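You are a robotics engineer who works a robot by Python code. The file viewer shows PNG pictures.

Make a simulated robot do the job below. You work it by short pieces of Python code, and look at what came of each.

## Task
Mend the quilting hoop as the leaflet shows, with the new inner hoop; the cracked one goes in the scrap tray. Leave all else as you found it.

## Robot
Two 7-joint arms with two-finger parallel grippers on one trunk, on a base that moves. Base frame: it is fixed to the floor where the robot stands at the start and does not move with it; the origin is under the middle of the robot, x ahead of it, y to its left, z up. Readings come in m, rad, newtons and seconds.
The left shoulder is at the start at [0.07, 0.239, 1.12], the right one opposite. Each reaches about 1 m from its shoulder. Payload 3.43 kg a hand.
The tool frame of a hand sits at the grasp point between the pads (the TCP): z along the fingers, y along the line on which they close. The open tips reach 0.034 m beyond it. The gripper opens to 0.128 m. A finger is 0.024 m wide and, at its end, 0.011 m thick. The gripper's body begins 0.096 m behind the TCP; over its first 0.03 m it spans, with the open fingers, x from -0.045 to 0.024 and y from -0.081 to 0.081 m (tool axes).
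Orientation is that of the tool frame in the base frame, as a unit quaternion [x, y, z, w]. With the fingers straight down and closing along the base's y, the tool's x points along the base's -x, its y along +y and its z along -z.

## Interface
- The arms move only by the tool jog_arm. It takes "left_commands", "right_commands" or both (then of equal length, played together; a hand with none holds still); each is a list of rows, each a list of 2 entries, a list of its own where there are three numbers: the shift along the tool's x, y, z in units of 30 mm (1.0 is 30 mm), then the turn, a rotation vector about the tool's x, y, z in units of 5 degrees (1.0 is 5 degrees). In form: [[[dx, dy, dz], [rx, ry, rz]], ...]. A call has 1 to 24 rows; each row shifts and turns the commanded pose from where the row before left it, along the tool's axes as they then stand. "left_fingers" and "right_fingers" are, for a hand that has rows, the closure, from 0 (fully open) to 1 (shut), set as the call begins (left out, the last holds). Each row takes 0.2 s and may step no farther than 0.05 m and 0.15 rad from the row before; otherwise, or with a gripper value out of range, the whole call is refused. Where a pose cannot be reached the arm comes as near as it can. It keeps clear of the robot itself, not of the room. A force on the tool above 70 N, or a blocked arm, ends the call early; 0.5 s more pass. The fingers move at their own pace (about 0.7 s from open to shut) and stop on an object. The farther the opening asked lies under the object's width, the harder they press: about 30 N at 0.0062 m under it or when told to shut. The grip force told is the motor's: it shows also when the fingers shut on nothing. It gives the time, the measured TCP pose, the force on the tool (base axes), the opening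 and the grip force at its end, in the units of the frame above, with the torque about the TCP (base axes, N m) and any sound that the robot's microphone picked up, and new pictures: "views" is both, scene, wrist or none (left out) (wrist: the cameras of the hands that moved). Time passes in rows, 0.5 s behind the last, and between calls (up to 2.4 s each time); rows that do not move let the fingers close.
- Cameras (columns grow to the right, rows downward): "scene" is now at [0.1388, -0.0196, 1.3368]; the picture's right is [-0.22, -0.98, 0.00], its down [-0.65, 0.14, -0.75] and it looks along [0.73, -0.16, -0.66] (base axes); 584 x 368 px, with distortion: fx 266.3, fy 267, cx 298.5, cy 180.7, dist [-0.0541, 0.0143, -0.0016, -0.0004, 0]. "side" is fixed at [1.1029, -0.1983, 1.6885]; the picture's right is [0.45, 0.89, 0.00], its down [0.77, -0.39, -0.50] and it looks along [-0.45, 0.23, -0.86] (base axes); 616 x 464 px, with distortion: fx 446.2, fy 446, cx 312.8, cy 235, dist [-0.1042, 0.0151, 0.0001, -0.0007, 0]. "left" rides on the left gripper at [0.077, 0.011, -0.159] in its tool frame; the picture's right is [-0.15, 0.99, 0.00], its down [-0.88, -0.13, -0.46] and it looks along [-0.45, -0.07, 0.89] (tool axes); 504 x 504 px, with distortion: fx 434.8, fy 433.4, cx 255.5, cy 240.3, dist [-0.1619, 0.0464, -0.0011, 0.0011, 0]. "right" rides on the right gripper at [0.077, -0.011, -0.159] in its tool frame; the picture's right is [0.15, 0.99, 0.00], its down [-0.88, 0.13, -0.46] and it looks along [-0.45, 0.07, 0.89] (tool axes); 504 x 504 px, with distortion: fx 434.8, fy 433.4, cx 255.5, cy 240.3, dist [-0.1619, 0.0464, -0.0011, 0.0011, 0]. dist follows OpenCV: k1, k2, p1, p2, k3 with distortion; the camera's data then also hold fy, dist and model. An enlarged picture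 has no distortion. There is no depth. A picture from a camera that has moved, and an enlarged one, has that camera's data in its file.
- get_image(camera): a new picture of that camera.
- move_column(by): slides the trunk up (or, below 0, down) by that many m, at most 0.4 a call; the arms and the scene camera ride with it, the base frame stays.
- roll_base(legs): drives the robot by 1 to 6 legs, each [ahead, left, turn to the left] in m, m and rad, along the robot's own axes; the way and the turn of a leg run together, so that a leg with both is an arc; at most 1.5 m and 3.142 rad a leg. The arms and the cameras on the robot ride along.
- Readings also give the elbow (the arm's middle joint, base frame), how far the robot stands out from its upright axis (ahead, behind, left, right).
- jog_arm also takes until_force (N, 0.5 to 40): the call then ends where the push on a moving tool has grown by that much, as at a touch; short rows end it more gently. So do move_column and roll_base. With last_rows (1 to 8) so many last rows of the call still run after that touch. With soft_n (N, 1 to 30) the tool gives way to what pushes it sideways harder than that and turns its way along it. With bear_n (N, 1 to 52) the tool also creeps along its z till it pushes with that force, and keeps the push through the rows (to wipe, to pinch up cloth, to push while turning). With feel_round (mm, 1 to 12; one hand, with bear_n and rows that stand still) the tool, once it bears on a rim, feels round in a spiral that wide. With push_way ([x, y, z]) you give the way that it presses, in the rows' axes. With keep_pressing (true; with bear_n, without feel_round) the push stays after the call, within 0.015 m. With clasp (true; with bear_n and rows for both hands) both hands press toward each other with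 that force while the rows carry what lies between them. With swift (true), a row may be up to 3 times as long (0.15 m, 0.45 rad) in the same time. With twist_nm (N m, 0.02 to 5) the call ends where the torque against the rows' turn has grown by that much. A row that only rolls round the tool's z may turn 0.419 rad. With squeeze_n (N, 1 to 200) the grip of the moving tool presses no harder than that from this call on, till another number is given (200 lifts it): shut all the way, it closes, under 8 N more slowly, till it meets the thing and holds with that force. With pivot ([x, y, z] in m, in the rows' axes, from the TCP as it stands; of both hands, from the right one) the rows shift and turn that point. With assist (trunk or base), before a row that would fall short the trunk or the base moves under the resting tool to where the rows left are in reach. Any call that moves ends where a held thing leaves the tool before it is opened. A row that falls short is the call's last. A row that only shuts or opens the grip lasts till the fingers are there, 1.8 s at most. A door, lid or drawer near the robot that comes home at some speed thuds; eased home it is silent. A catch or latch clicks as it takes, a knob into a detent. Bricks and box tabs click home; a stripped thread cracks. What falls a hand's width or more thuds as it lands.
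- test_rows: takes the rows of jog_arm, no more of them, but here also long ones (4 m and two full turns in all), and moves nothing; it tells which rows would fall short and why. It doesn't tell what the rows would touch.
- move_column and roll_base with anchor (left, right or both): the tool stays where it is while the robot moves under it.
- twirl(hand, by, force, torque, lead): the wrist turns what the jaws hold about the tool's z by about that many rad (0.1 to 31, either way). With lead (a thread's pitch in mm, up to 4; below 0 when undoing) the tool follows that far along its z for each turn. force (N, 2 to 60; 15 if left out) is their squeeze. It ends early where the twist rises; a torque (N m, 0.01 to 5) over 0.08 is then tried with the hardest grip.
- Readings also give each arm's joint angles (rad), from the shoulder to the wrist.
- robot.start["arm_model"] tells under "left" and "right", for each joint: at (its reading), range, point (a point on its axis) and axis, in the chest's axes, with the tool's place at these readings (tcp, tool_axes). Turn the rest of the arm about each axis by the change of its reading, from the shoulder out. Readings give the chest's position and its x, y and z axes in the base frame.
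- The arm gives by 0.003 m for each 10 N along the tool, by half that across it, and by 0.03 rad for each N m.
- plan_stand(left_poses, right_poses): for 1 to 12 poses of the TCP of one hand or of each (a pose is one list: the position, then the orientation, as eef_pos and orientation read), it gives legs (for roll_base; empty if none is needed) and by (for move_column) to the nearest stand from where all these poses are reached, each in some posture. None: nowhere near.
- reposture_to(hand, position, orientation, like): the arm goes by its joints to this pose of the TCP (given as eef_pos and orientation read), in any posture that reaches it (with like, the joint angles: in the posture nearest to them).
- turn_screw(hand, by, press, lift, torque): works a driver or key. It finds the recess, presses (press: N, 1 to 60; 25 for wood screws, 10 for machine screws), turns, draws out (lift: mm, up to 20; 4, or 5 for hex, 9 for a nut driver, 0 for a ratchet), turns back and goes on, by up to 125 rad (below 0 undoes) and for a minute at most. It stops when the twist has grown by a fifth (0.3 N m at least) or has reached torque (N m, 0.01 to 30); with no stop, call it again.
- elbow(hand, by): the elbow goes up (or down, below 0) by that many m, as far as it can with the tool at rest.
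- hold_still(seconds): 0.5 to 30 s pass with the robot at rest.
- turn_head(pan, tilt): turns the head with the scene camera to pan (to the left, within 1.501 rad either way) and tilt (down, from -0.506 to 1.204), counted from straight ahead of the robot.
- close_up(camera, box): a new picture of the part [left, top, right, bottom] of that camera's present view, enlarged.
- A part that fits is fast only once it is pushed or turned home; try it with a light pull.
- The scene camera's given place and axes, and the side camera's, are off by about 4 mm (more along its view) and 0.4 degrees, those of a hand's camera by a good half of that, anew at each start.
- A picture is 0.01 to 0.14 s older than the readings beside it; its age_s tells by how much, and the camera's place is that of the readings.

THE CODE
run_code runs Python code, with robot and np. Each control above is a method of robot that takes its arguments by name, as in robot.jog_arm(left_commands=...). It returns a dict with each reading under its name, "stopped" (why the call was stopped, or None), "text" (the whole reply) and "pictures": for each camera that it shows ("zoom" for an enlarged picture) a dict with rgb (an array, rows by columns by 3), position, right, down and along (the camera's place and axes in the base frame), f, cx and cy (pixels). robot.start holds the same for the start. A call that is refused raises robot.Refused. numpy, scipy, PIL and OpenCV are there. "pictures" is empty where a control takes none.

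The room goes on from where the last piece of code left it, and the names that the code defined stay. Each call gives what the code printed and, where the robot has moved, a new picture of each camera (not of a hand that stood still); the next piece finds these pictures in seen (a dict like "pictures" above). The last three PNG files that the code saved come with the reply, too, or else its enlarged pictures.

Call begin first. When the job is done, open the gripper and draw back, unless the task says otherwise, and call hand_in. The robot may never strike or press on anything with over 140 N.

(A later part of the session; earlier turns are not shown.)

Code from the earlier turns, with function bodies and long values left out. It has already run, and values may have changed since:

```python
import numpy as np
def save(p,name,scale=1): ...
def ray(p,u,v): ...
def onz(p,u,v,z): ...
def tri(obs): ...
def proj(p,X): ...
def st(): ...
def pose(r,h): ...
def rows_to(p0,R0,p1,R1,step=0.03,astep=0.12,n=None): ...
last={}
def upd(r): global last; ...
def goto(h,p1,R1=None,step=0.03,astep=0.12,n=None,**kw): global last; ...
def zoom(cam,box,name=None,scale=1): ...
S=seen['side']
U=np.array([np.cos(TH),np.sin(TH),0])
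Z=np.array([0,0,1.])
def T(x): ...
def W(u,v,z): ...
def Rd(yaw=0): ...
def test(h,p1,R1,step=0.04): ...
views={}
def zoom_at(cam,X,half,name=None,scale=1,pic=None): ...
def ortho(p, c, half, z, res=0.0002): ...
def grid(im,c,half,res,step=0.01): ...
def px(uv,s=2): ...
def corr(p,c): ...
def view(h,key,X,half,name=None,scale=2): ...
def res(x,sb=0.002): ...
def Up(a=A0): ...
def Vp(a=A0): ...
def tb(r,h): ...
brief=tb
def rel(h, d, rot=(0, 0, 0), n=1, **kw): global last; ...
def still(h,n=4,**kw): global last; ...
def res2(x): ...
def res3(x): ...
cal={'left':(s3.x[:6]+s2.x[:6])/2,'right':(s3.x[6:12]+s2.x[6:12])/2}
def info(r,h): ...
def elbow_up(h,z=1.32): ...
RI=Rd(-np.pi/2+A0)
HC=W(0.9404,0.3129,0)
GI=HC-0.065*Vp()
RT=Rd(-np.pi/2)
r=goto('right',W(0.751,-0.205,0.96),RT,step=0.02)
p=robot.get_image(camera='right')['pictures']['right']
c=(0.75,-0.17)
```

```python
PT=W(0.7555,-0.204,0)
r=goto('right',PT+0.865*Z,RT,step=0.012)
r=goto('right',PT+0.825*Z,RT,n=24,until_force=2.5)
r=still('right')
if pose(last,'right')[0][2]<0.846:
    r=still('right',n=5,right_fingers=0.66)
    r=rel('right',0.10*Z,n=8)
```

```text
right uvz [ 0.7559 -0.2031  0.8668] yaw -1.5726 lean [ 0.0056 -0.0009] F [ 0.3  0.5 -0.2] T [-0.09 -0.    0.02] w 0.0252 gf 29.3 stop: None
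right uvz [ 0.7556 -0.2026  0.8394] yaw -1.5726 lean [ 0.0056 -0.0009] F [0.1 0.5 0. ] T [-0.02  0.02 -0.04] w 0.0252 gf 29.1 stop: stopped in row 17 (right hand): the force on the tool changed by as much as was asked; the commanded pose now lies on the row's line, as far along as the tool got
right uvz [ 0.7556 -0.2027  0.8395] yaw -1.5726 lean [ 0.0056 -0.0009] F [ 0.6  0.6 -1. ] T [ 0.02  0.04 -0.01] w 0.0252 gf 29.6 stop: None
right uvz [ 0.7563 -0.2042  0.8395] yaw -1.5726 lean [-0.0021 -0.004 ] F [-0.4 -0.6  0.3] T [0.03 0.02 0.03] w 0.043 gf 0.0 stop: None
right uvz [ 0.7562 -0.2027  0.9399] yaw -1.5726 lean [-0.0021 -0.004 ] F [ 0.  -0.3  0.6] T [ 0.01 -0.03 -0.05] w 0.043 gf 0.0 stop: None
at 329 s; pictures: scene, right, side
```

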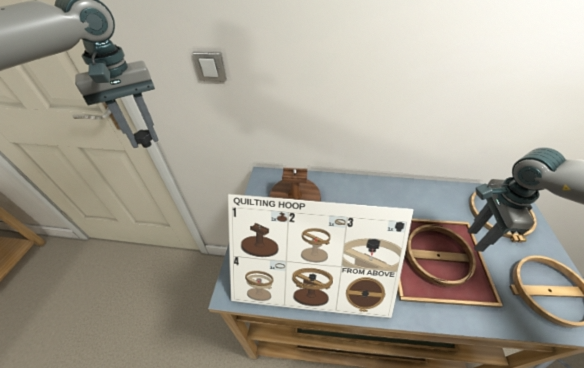

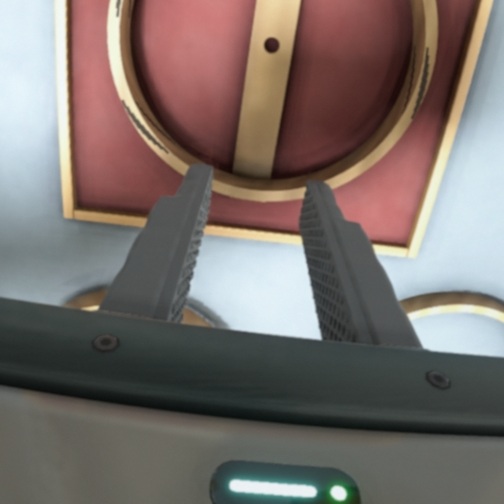

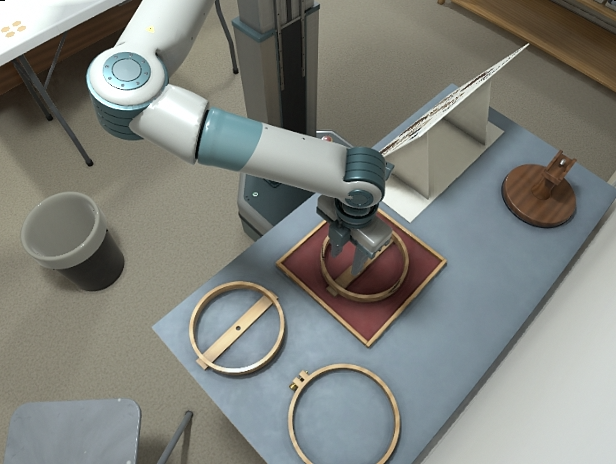

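```python
c=(0.673,-0.432)
o1=grid(ortho(corr(views['n1'],cal['right']),c,0.12,0.812,0.00025),c,0.12,0.00025)
r=goto('right',W(0.675,-0.495,0.93),RT,step=0.025); info(r,'right')
p=view('right','n2',W(0.673,-0.46,0.812),170)
save(o1,'a.png')
save(grid(ortho(corr(p,cal['right']),c,0.12,0.812,0.00025),c,0.12,0.00025),'b.png')
```

```text
right uvz [ 0.6764 -0.4944  0.9286] yaw -1.5698 lean [0.0016 0.0012] F [ 0.3  0.2 -0.5] T [ 0.02  0.03 -0.01] w 0.043 gf 0.0 stop: None
  elbow [ 0.3632 -0.4303  1.2894] q [1.225, 1.408, -1.607, 1.307, -1.52, 1.187, -1.679] chest z 1.3248
at 333 s; pictures: scene, right, side, a.png, b.png
```

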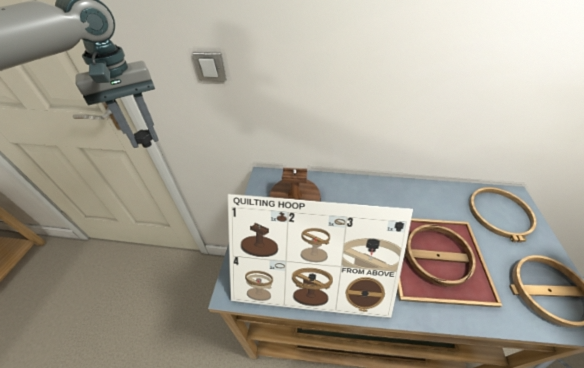

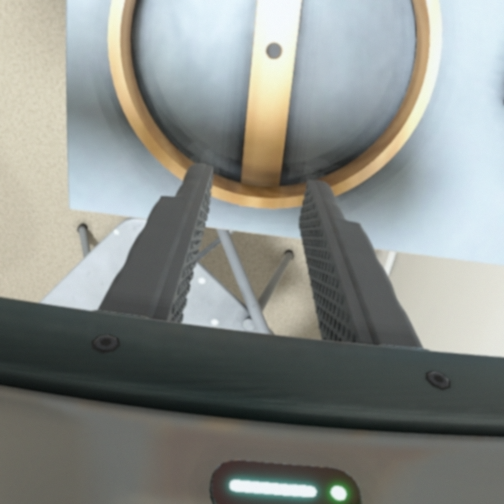

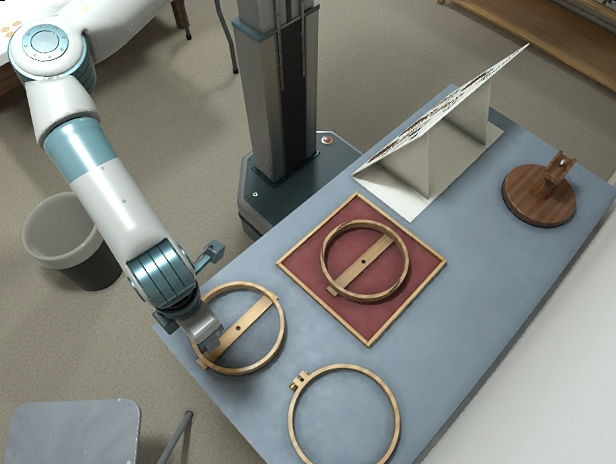

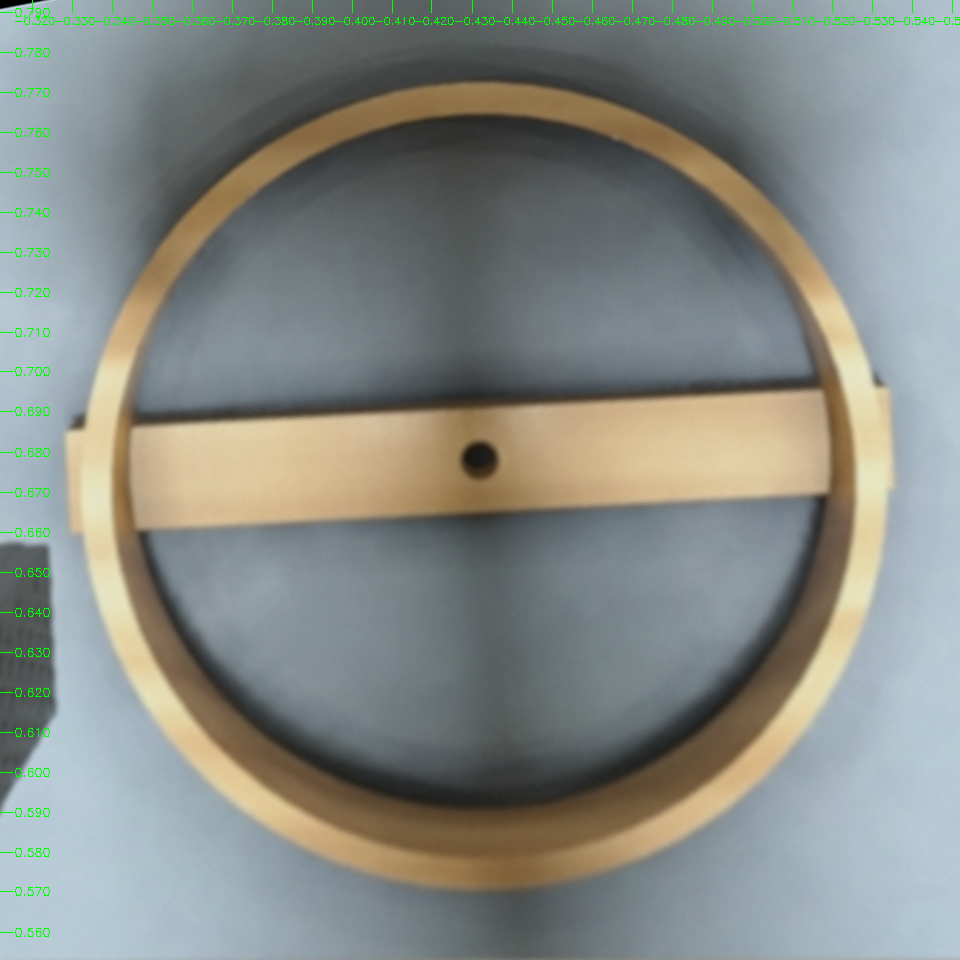

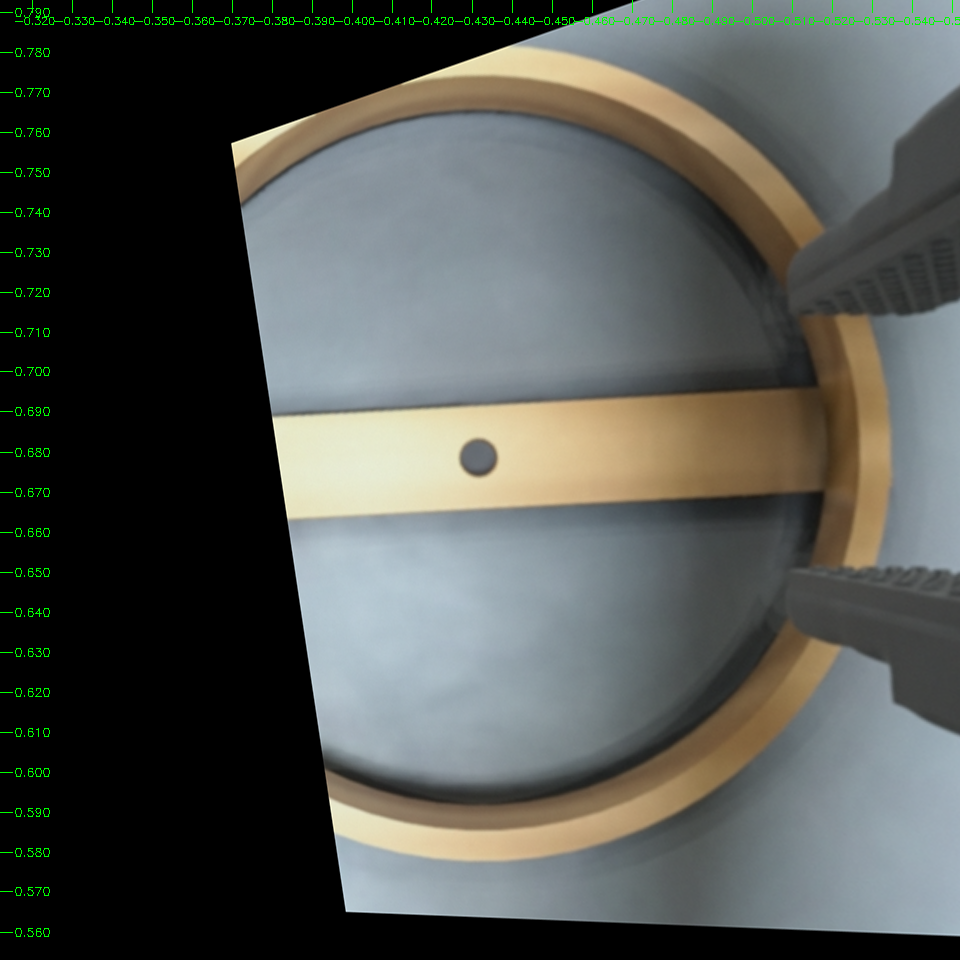

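```python
AN=0.052; NH=W(0.6783,-0.4316,0); GN=NH-0.0655*Vp(AN); RN=Rd(-np.pi/2+AN)
r=goto('right',GN+0.88*Z,RN,step=0.008)
r=goto('right',GN+0.852*Z,RN,step=0.003,until_force=4)
r=goto('right',GN+0.8368*Z,RN,step=0.0015,until_force=3)
r=still('right',n=6,right_fingers=1.0,squeeze_n=10)
r=still('right',n=5,right_fingers=1.0,squeeze_n=200)
NEW_GRASP=pose(last,'right')
def hole_view(key,name=None,box=(240,10,330,100),scale=1.5):
    upd(st()); p=zoom('right',box,name,scale); p['tool']=pose(last,'right'); views[key]=p; return p
p=view('right','n3',NH-0.023*Vp(AN)+0.818*Z,150,'a.png')
```

```text
right uvz [ 0.681  -0.4976  0.8808] yaw -1.5165 lean [0.0048 0.0037] F [ 1.5 -0.7  0.4] T [ 0.04 -0.01 -0.02] w 0.043 gf 0.0 stop: None
right uvz [ 0.6835 -0.497   0.8657] yaw -1.5182 lean [0.0032 0.0024] F [-0.2 -0.4  0.7] T [ 0.01 -0.03  0.05] w 0.043 gf 0.2 stop: stopped in row 7 (right hand): the force on the tool changed by as much as was asked; the commanded pose now lies on the row's line, as far along as the tool got
right uvz [ 0.6811 -0.4985  0.8649] yaw -1.5182 lean [0.0032 0.0024] F [ 0.1 -0.1  0.8] T [ 0.    0.01 -0.02] w 0.043 gf 0.0 stop: stopped in row 3 (right hand): the force on the tool changed by as much as was asked; the commanded pose now lies on the row's line, as far along as the tool got
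right uvz [ 0.6809 -0.4988  0.8647] yaw -1.5182 lean [-0.0024  0.0032] F [-0.1  0.6 -1.1] T [-0.01  0.01  0.02] w 0.0 gf 13.4 stop: None
right uvz [ 0.6809 -0.4989  0.8647] yaw -1.5182 lean [-0.0024  0.0032] F [ 0.3 -0.2  0.1] T [-0.01  0.    0.  ] w 0.0 gf 13.1 stop: None
at 344 s; pictures: scene, right, side, a.png
```

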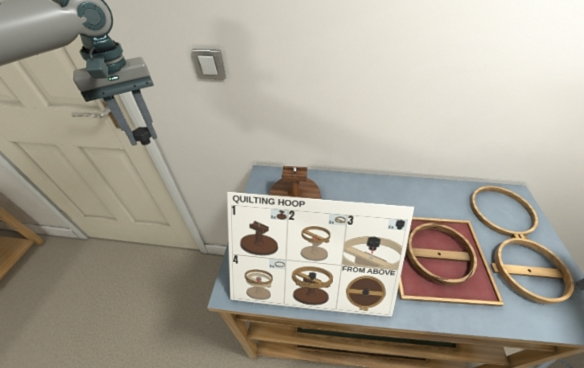

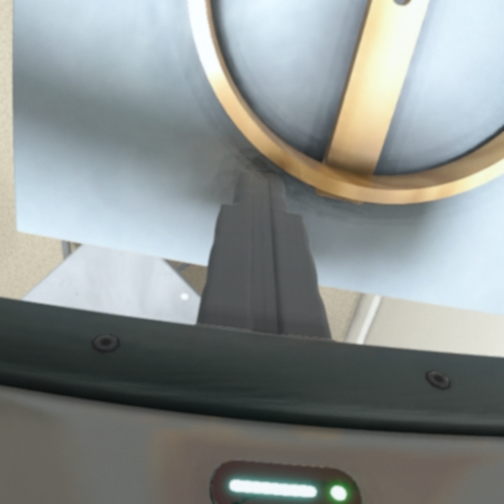

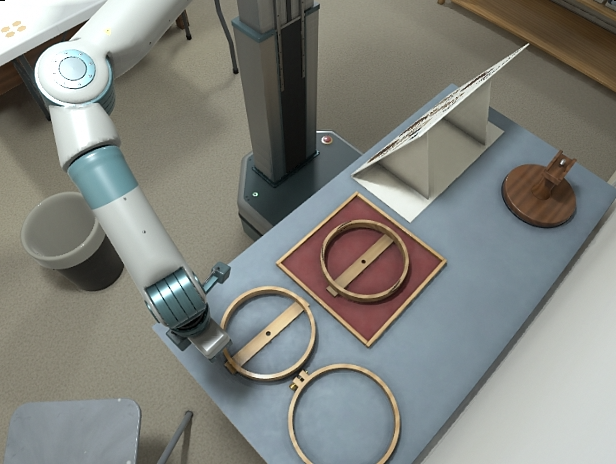

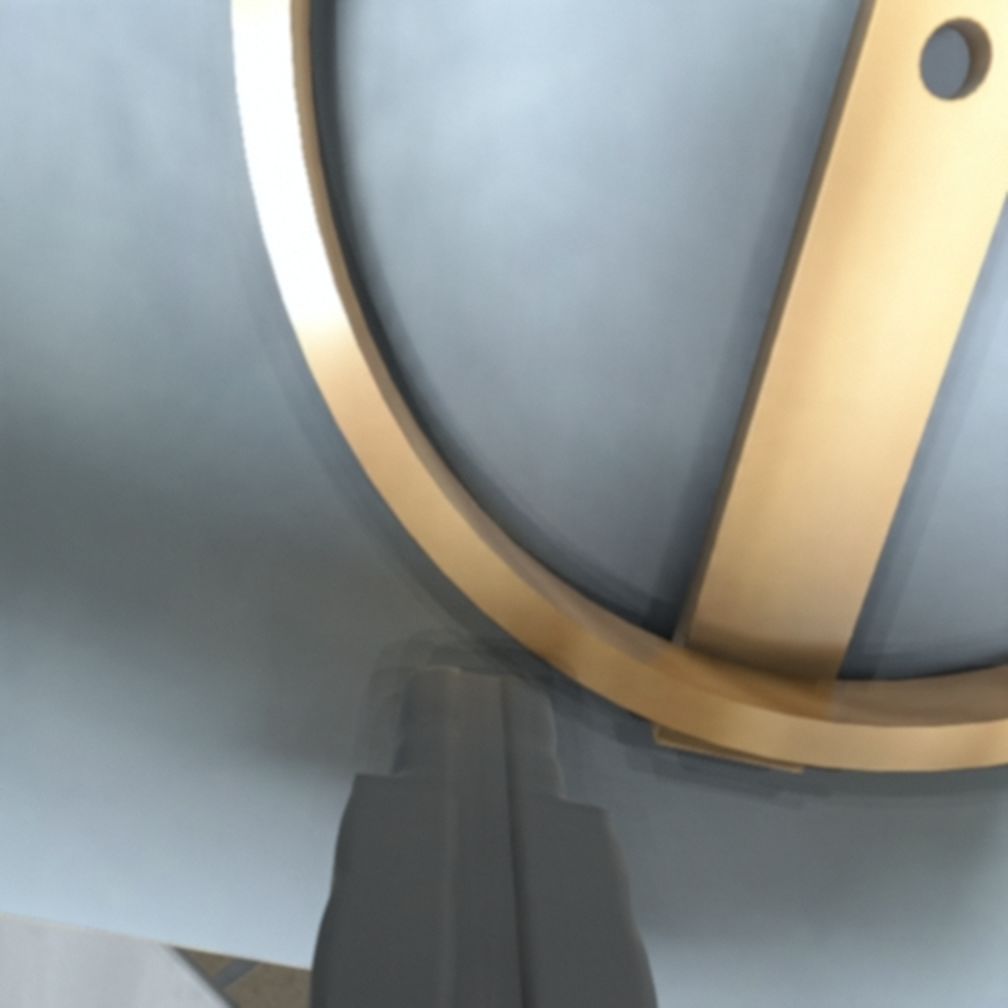

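```python
r=rel('right',0.07*Z,n=6)
print(T(onz(seen['side'],268,333,0.812)),T(onz(seen['side'],238,328,0.812)))
r=goto('right',W(0.72,-0.44,0.97),Rd(-np.pi/2),right_fingers=0.0)
p=view('right','n4',W(0.725,-0.41,0.812),200)
c=(0.73,-0.42)
save(grid(ortho(corr(p,cal['right']),c,0.13,0.812,0.00027),c,0.13,0.00027),'a.png')
zoom('side',[200,265,370,420],'b.png',1.5);
```

```text
right uvz [ 0.6826 -0.4979  0.9362] yaw -1.5182 lean [-0.0024  0.0032] F [ 0.5 -0.2  0.9] T [-0.03  0.02  0.  ] w 0.0 gf 13.0 stop: None
[ 0.7259 -0.3964  0.812 ] [ 0.6752 -0.4333  0.812 ]
right uvz [ 0.72   -0.4412  0.9692] yaw -1.5742 lean [-0.0041 -0.0079] F [-0.2  0.4  0.5] T [-0.    0.05  0.  ] w 0.1276 gf 0.1 stop: None
at 347 s; pictures: scene, right, side, a.png, b.png
```

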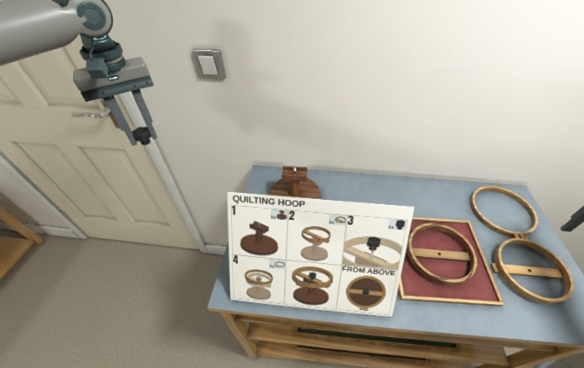

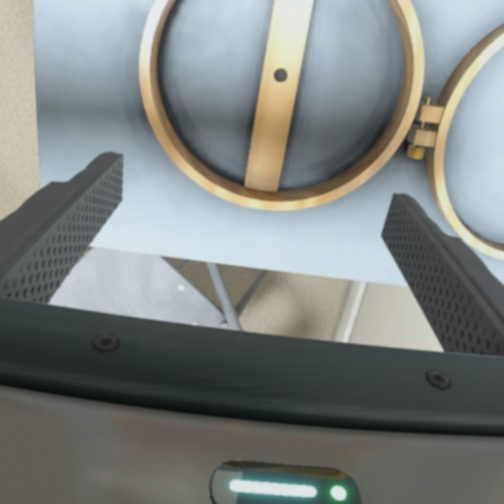

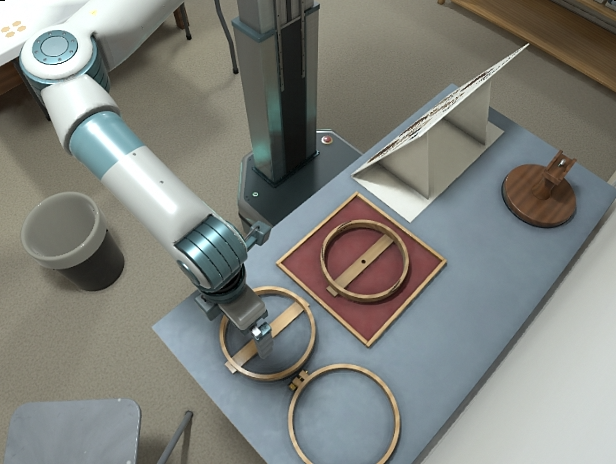

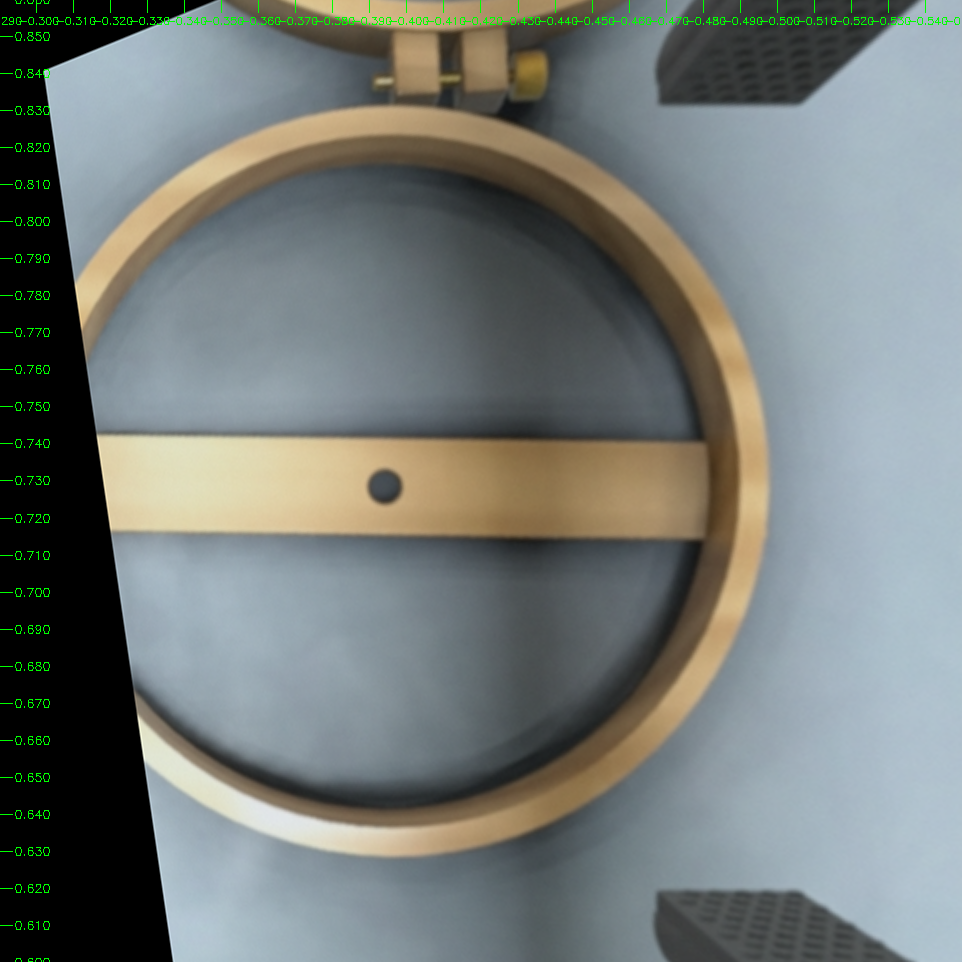

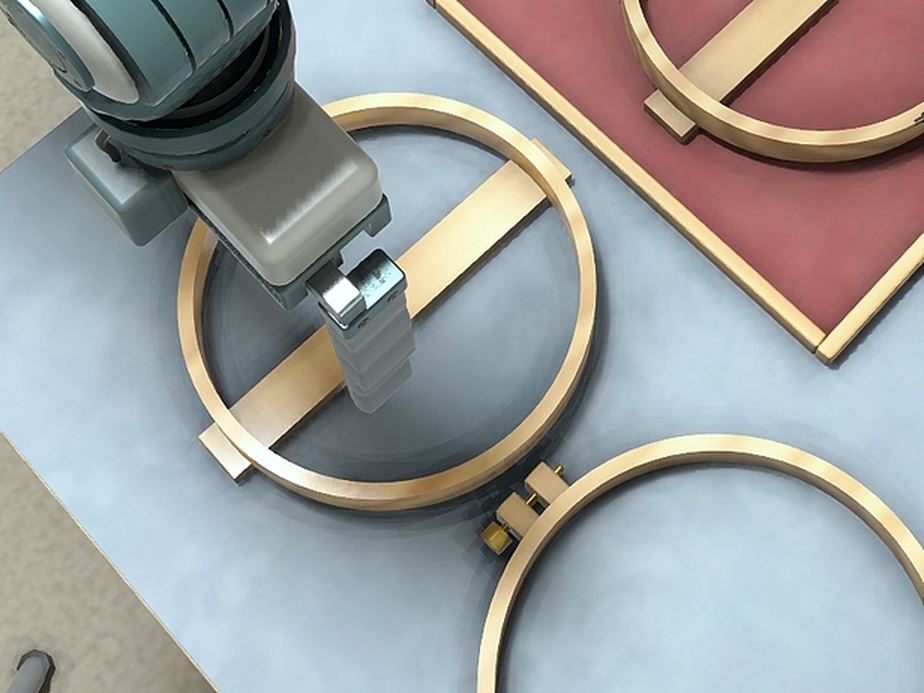

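```python
AN=-0.013; NH=W(0.7286,-0.3941,0); RR=0.059; GN=NH-RR*Vp(AN); RN=Rd(-np.pi/2+AN)
r=goto('right',GN+0.92*Z,RN,step=0.01,right_fingers=0.70)
r=goto('right',GN+0.878*Z,RN,step=0.005,until_force=3)
p=view('right','n5',NH-0.023*Vp(AN)+0.818*Z,150,'a.png')
q=corr(p,cal['right']); c=(0.73,-0.43)
save(grid(ortho(q,c,0.07,0.844,0.00015),c,0.07,0.00015),'b.png')
```

```text
right uvz [ 0.7265 -0.4519  0.9213] yaw -1.5826 lean [ 0.004  -0.0021] F [-0.2 -0.4 -0.3] T [-0.03 -0.02 -0.05] w 0.0381 gf 0.0 stop: None
right uvz [ 0.728  -0.4527  0.8762] yaw -1.5826 lean [0.0005 0.0028] F [-0.   0.3 -0.1] T [-0.02 -0.02 -0.02] w 0.0381 gf 0.1 stop: None
at 351 s; pictures: scene, right, side, a.png, b.png
```

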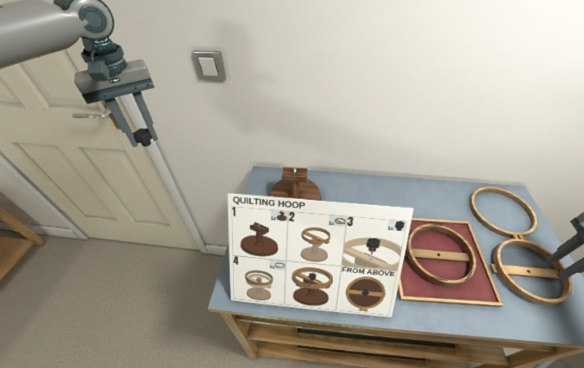

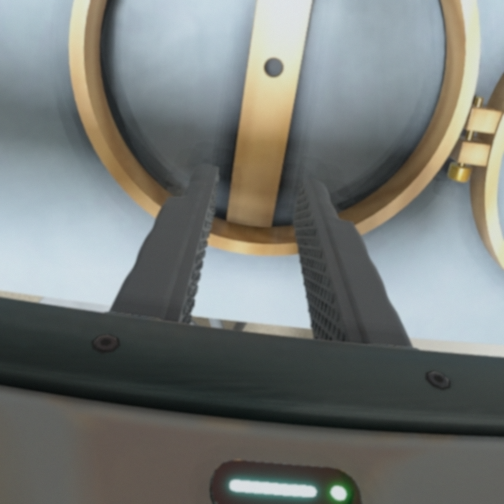

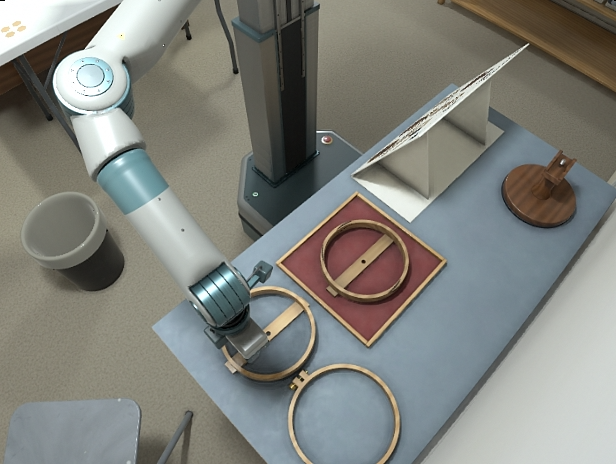

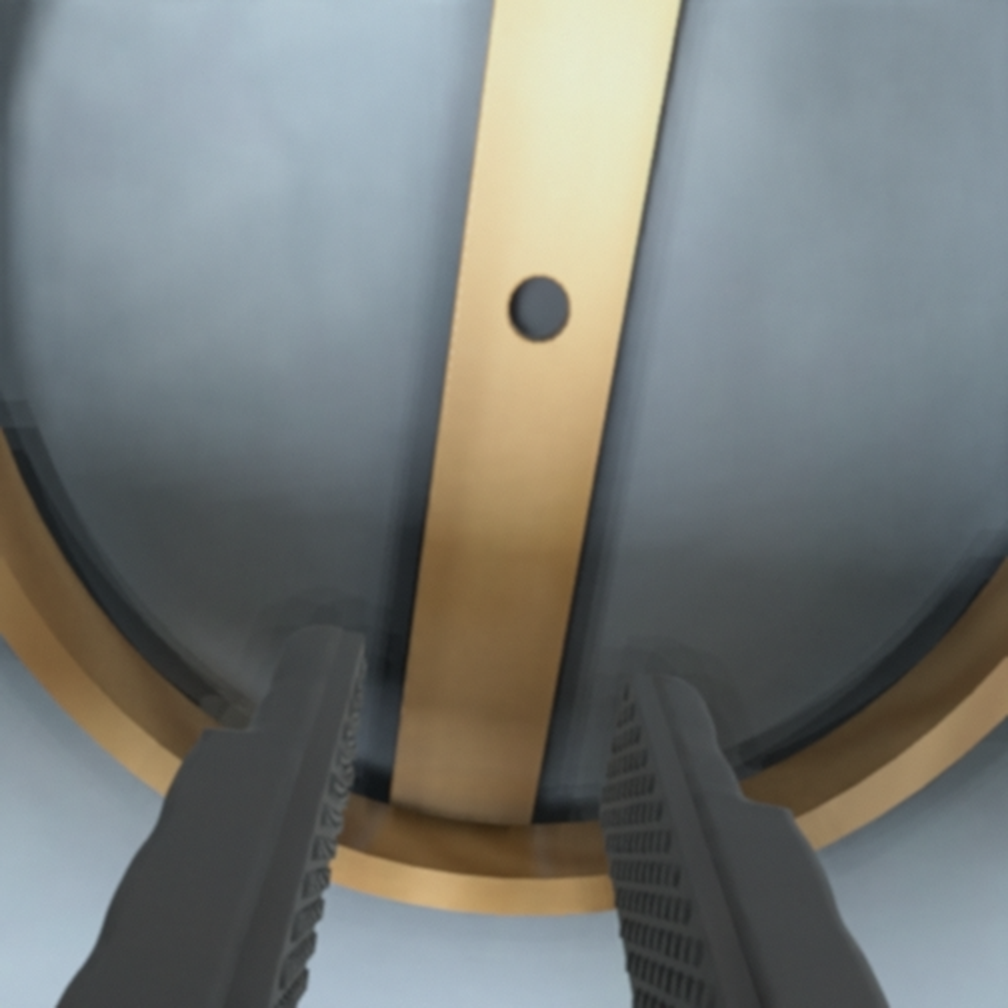

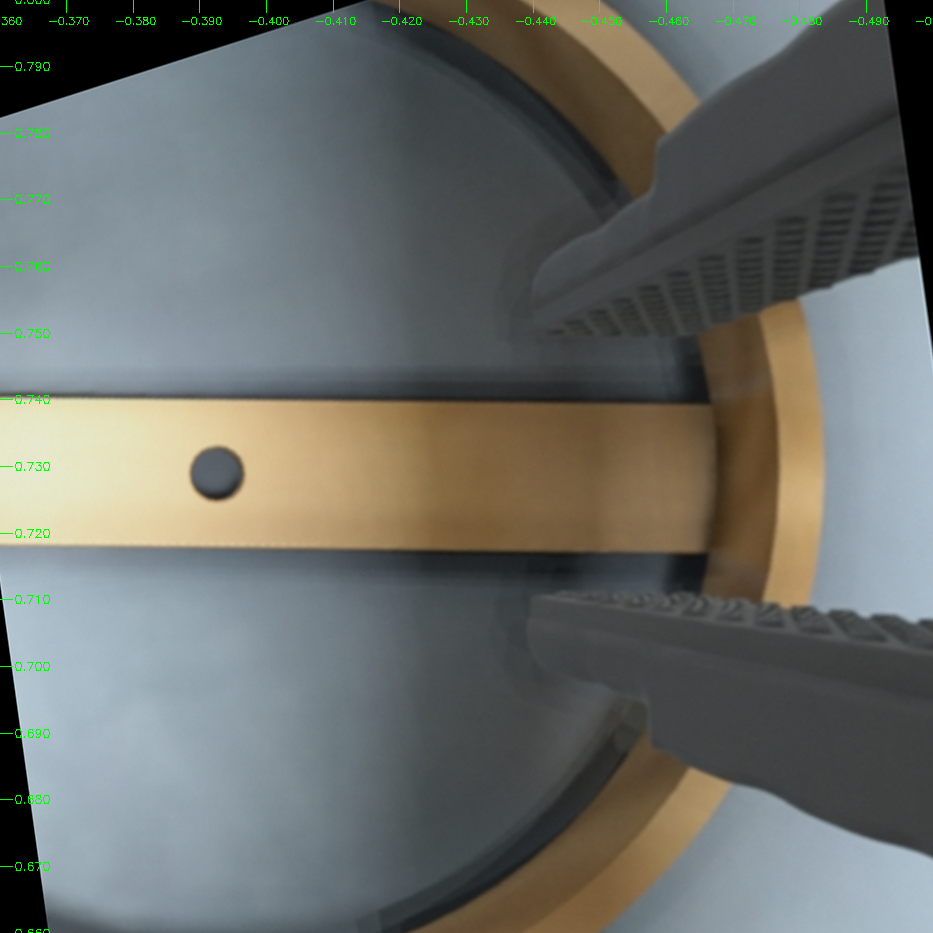

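```python
r=goto('right',GN-0.0005*U+0.850*Z,RN,step=0.002,until_force=2.5)
if not r['stopped']: r=goto('right',GN-0.0005*U+0.8370*Z,RN,step=0.0015,until_force=2.5)
if pose(last,'right')[0][2]<0.840:
    r=still('right',n=6,right_fingers=1.0,squeeze_n=10)
    r=still('right',n=5,right_fingers=1.0,squeeze_n=200)
NEW_GRASP=pose(last,'right')
p=view('right','n6',NH-0.023*Vp(AN)+0.818*Z,150,'a.png')
```

```text
right uvz [ 0.7268 -0.4518  0.8496] yaw -1.5842 lean [0.0016 0.0012] F [-1.   0.  -0.6] T [-0.01  0.03  0.01] w 0.0381 gf 0.1 stop: None
right uvz [ 0.727  -0.4535  0.8381] yaw -1.5798 lean [-0.0079  0.0042] F [ 0.5  0.2 -0.4] T [ 0.03  0.02 -0.02] w 0.0381 gf 0.1 stop: None
right uvz [ 0.7273 -0.4533  0.8384] yaw -1.5826 lean [-0.0051  0.0037] F [ 0.2 -1.1  0.8] T [ 0.01 -0.03  0.  ] w 0.0253 gf 8.6 stop: None
right uvz [ 0.7284 -0.453   0.8378] yaw -1.5826 lean [-0.0051  0.0037] F [-0.3 -0.9  1.4] T [-0.04 -0.01  0.05] w 0.0251 gf 28.9 stop: None
at 361 s; pictures: scene, right, side, a.png
```

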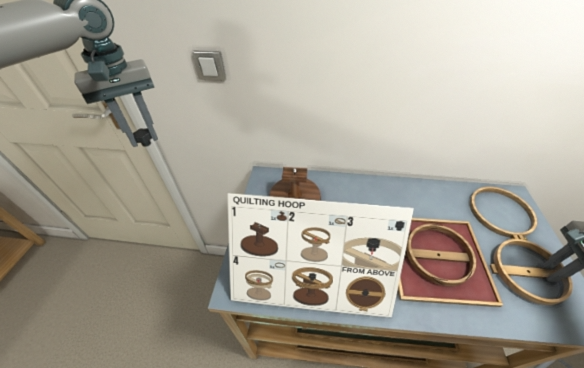

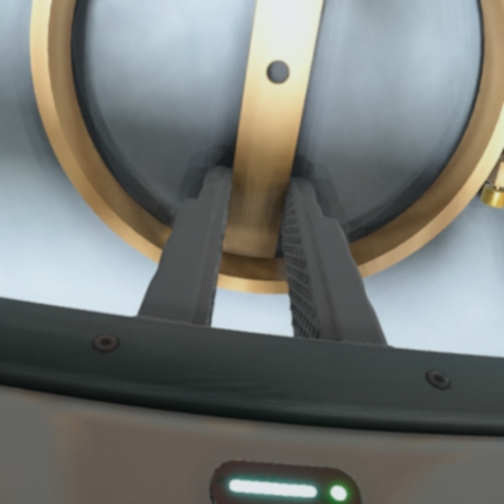

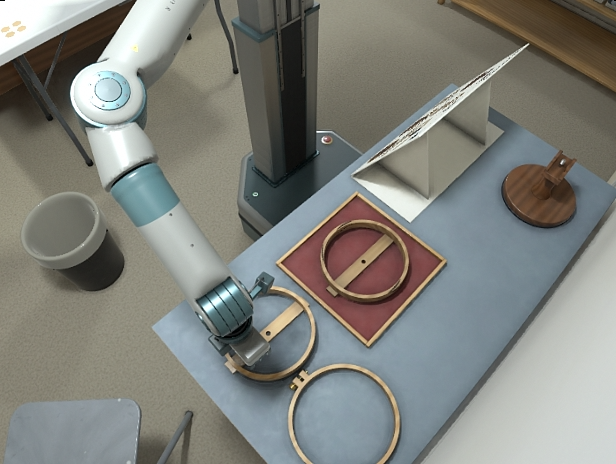

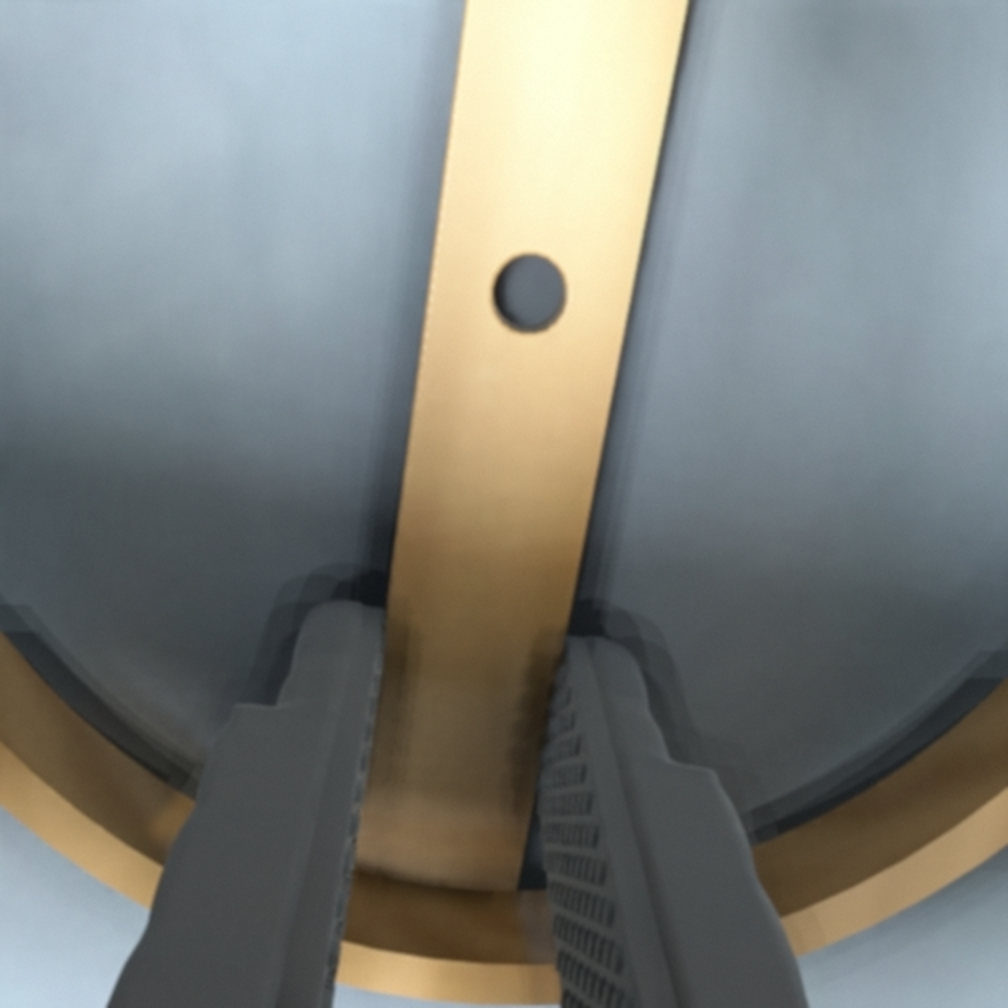

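```python
p=views['n6']; q=corr(p,cal['right'])
hw=onz(q,*px((530,293)),0.812); print('hole',T(hw))
HT=p['tool'][1].inv().apply(hw-p['tool'][0]); print('hole in tool',HT)
r=rel('right',0.04*Z-0.004*U,n=10,until_force=4)
r=rel('right',0.14*Z,n=8)
r=goto('right',W(0.93,-0.22,1.02),RI,step=0.02)
STUD=W(0.9404,0.3129,0)
def tcp_for(z,Rr): 
    o=Rr.apply(HT); return np.array([STUD[0]-o[0],STUD[1]-o[1],z])
r=goto('right',tcp_for(1.02,RI),RI,step=0.02); elbow_up('right',1.31); info(last,'right')
r=goto('right',tcp_for(0.995,RI),RI,step=0.004,until_force=3)
p=hole_view('h1','a.png',(235,27,325,117),2)
sB=zoom('side',[500,105,616,240],'b.png',1.5)
```

```text
hole [ 0.7285 -0.3932  0.812 ]
hole in tool [ 0.0597 -0.0005  0.026 ]
right uvz [ 0.7234 -0.4533  0.8768] yaw -1.5826 lean [-0.0068  0.0025] F [ 0.  -0.6 -1. ] T [-0.03  0.02  0.03] w 0.0251 gf 28.7 stop: None
right uvz [ 0.7239 -0.4536  1.0176] yaw -1.5826 lean [-0.0084  0.0014] F [ 0.7  0.3 -0.9] T [-0.06 -0.01 -0.02] w 0.0251 gf 28.7 stop: None
right uvz [ 0.9316 -0.2201  1.0218] yaw -1.5326 lean [ 0.0028 -0.0004] F [ 0.3  0.1 -1.2] T [-0.04  0.02 -0.01] w 0.0251 gf 28.7 stop: None
right uvz [0.9439 0.2547 1.0185] yaw -1.5310 lean [-0.0004 -0.0028] F [ 0.4 -1.1 -1.2] T [-0.06  0.01  0.  ] w 0.0251 gf 28.8 stop: None
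  elbow [0.6957 0.0218 1.3079] q [1.529, 0.003, -1.742, 0.864, -1.494, 1.41, -0.747] chest z 1.3299
   
right uvz [0.9404 0.2537 0.9943] yaw -1.5298 lean [ 0.0028 -0.0004] F [-0.6 -0.6 -0.9] T [-0.05 -0.03  0.01] w 0.0251 gf 29.8 stop: None
at 378 s; pictures: scene, right, side, a.png, b.png
```

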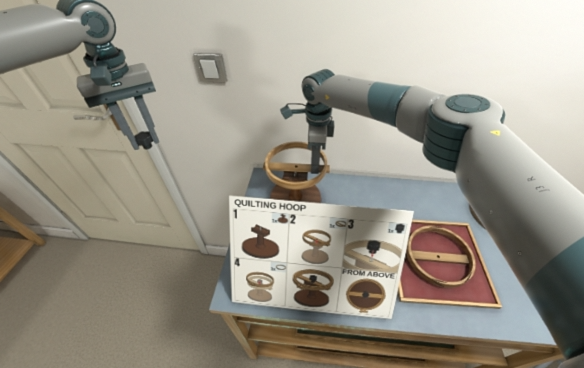

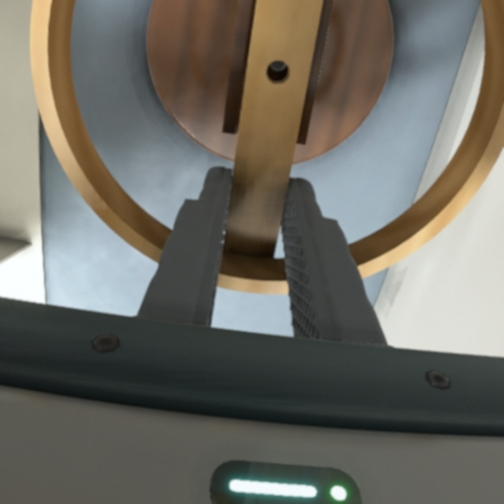

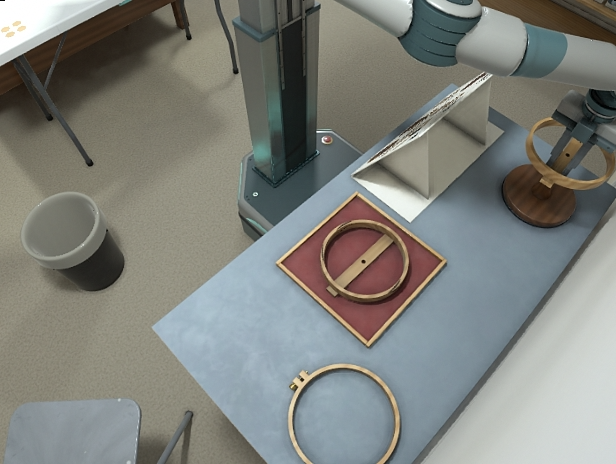

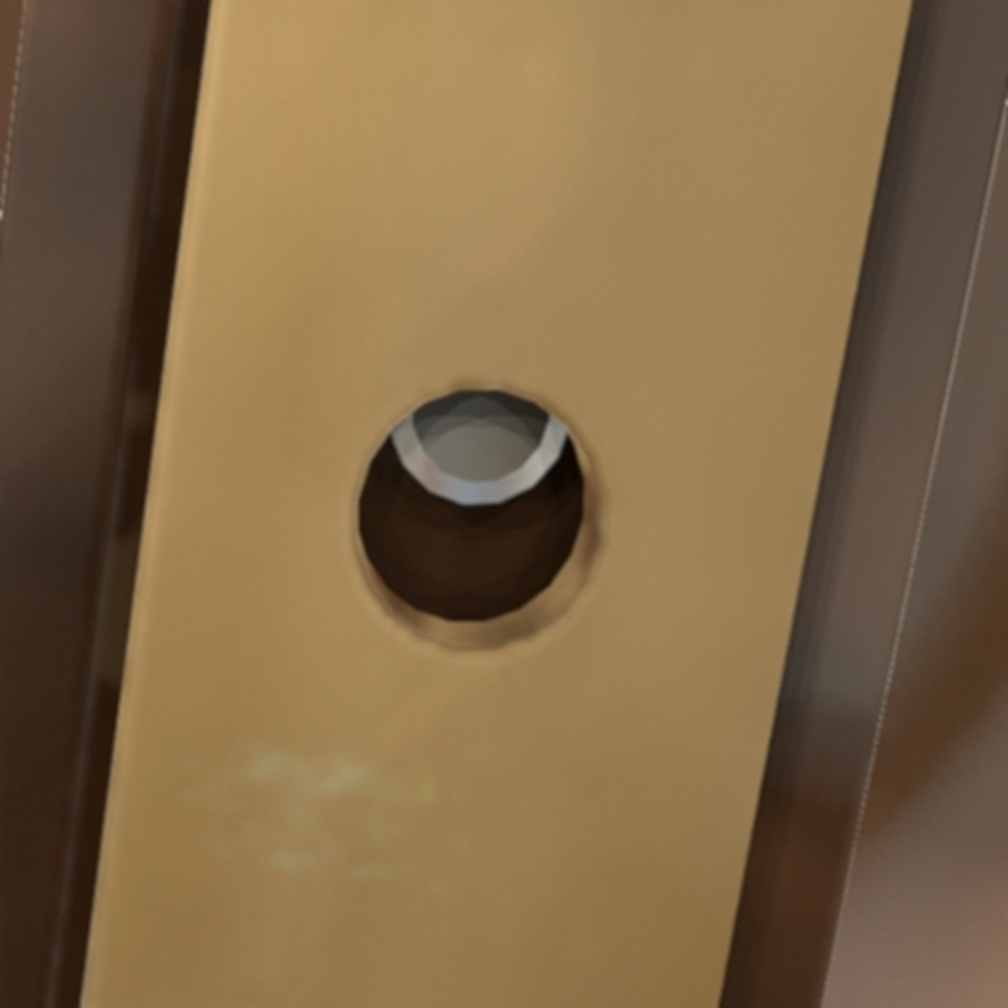

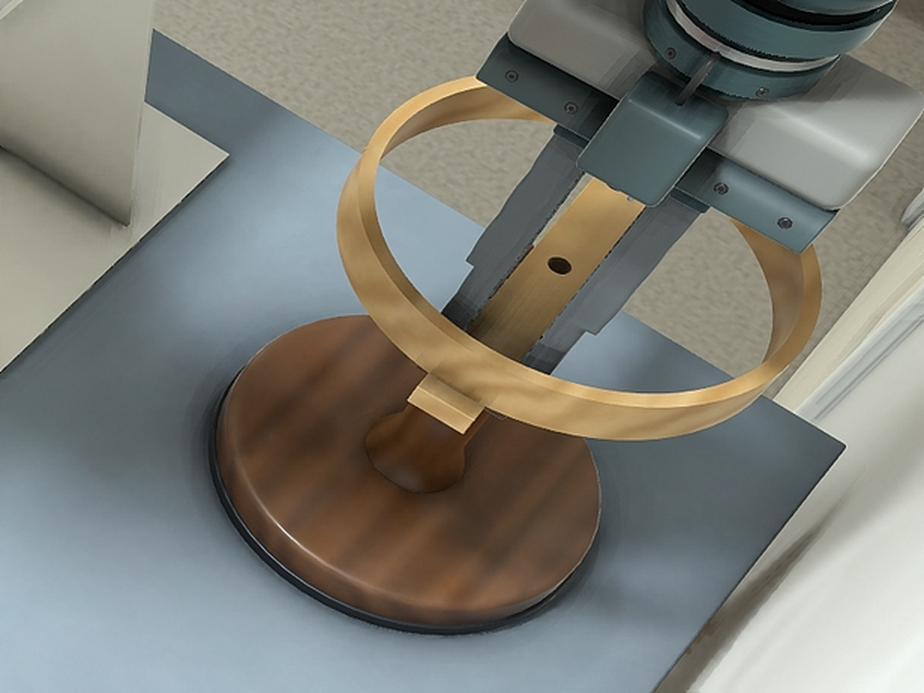

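```python
p=views['h1']; q=corr(p,cal['right']); zt=p['tool'][0][2]
ht=onz(q,*px((478,520)),zt-0.026); hb=onz(q,*px((471,499)),zt-0.038); sd=onz(q,*px((480,408)),0.947)
print(T(ht),T(hb),T(sd),T(p['tool'][0]))
# stud top height from two views
print(T(tri([(corr(views['stud1'],cal['left']),*px((529,529))),(corr(views['i0'],cal['right']),*px((541,270)))])[0]))
d=sd-(ht+hb)/2; d[2]=0; print(T(d))
r=rel('right',d-0.005*Z,n=6,until_force=3)
p=hole_view('h2','a.png',(235,27,325,117),2); brief(last,'right')
```

```text
[0.9391 0.312  0.9683] [0.9394 0.3118 0.9563] [0.9396 0.3146 0.947 ] [0.9403 0.2534 0.9943]
[0.9411 0.3137 0.9423]
[0.0003 0.0027 0.    ]
right uvz [0.9418 0.2557 0.989 ] yaw -1.5310 lean [-0.0004 -0.0028] F [ 1.   0.8 -0.7] T [-0.08 -0.01 -0.01] w 0.0251 gf 29.1 stop: None
right uvz [0.9418 0.2555 0.989 ] yaw -1.5310 lean [ 0.0012 -0.0016] F [-0.8 -0.3 -1.3] T [-0.06  0.01  0.  ] w 0.0251 gf 28.8 stop: None
at 381 s; pictures: scene, right, side, a.png
```

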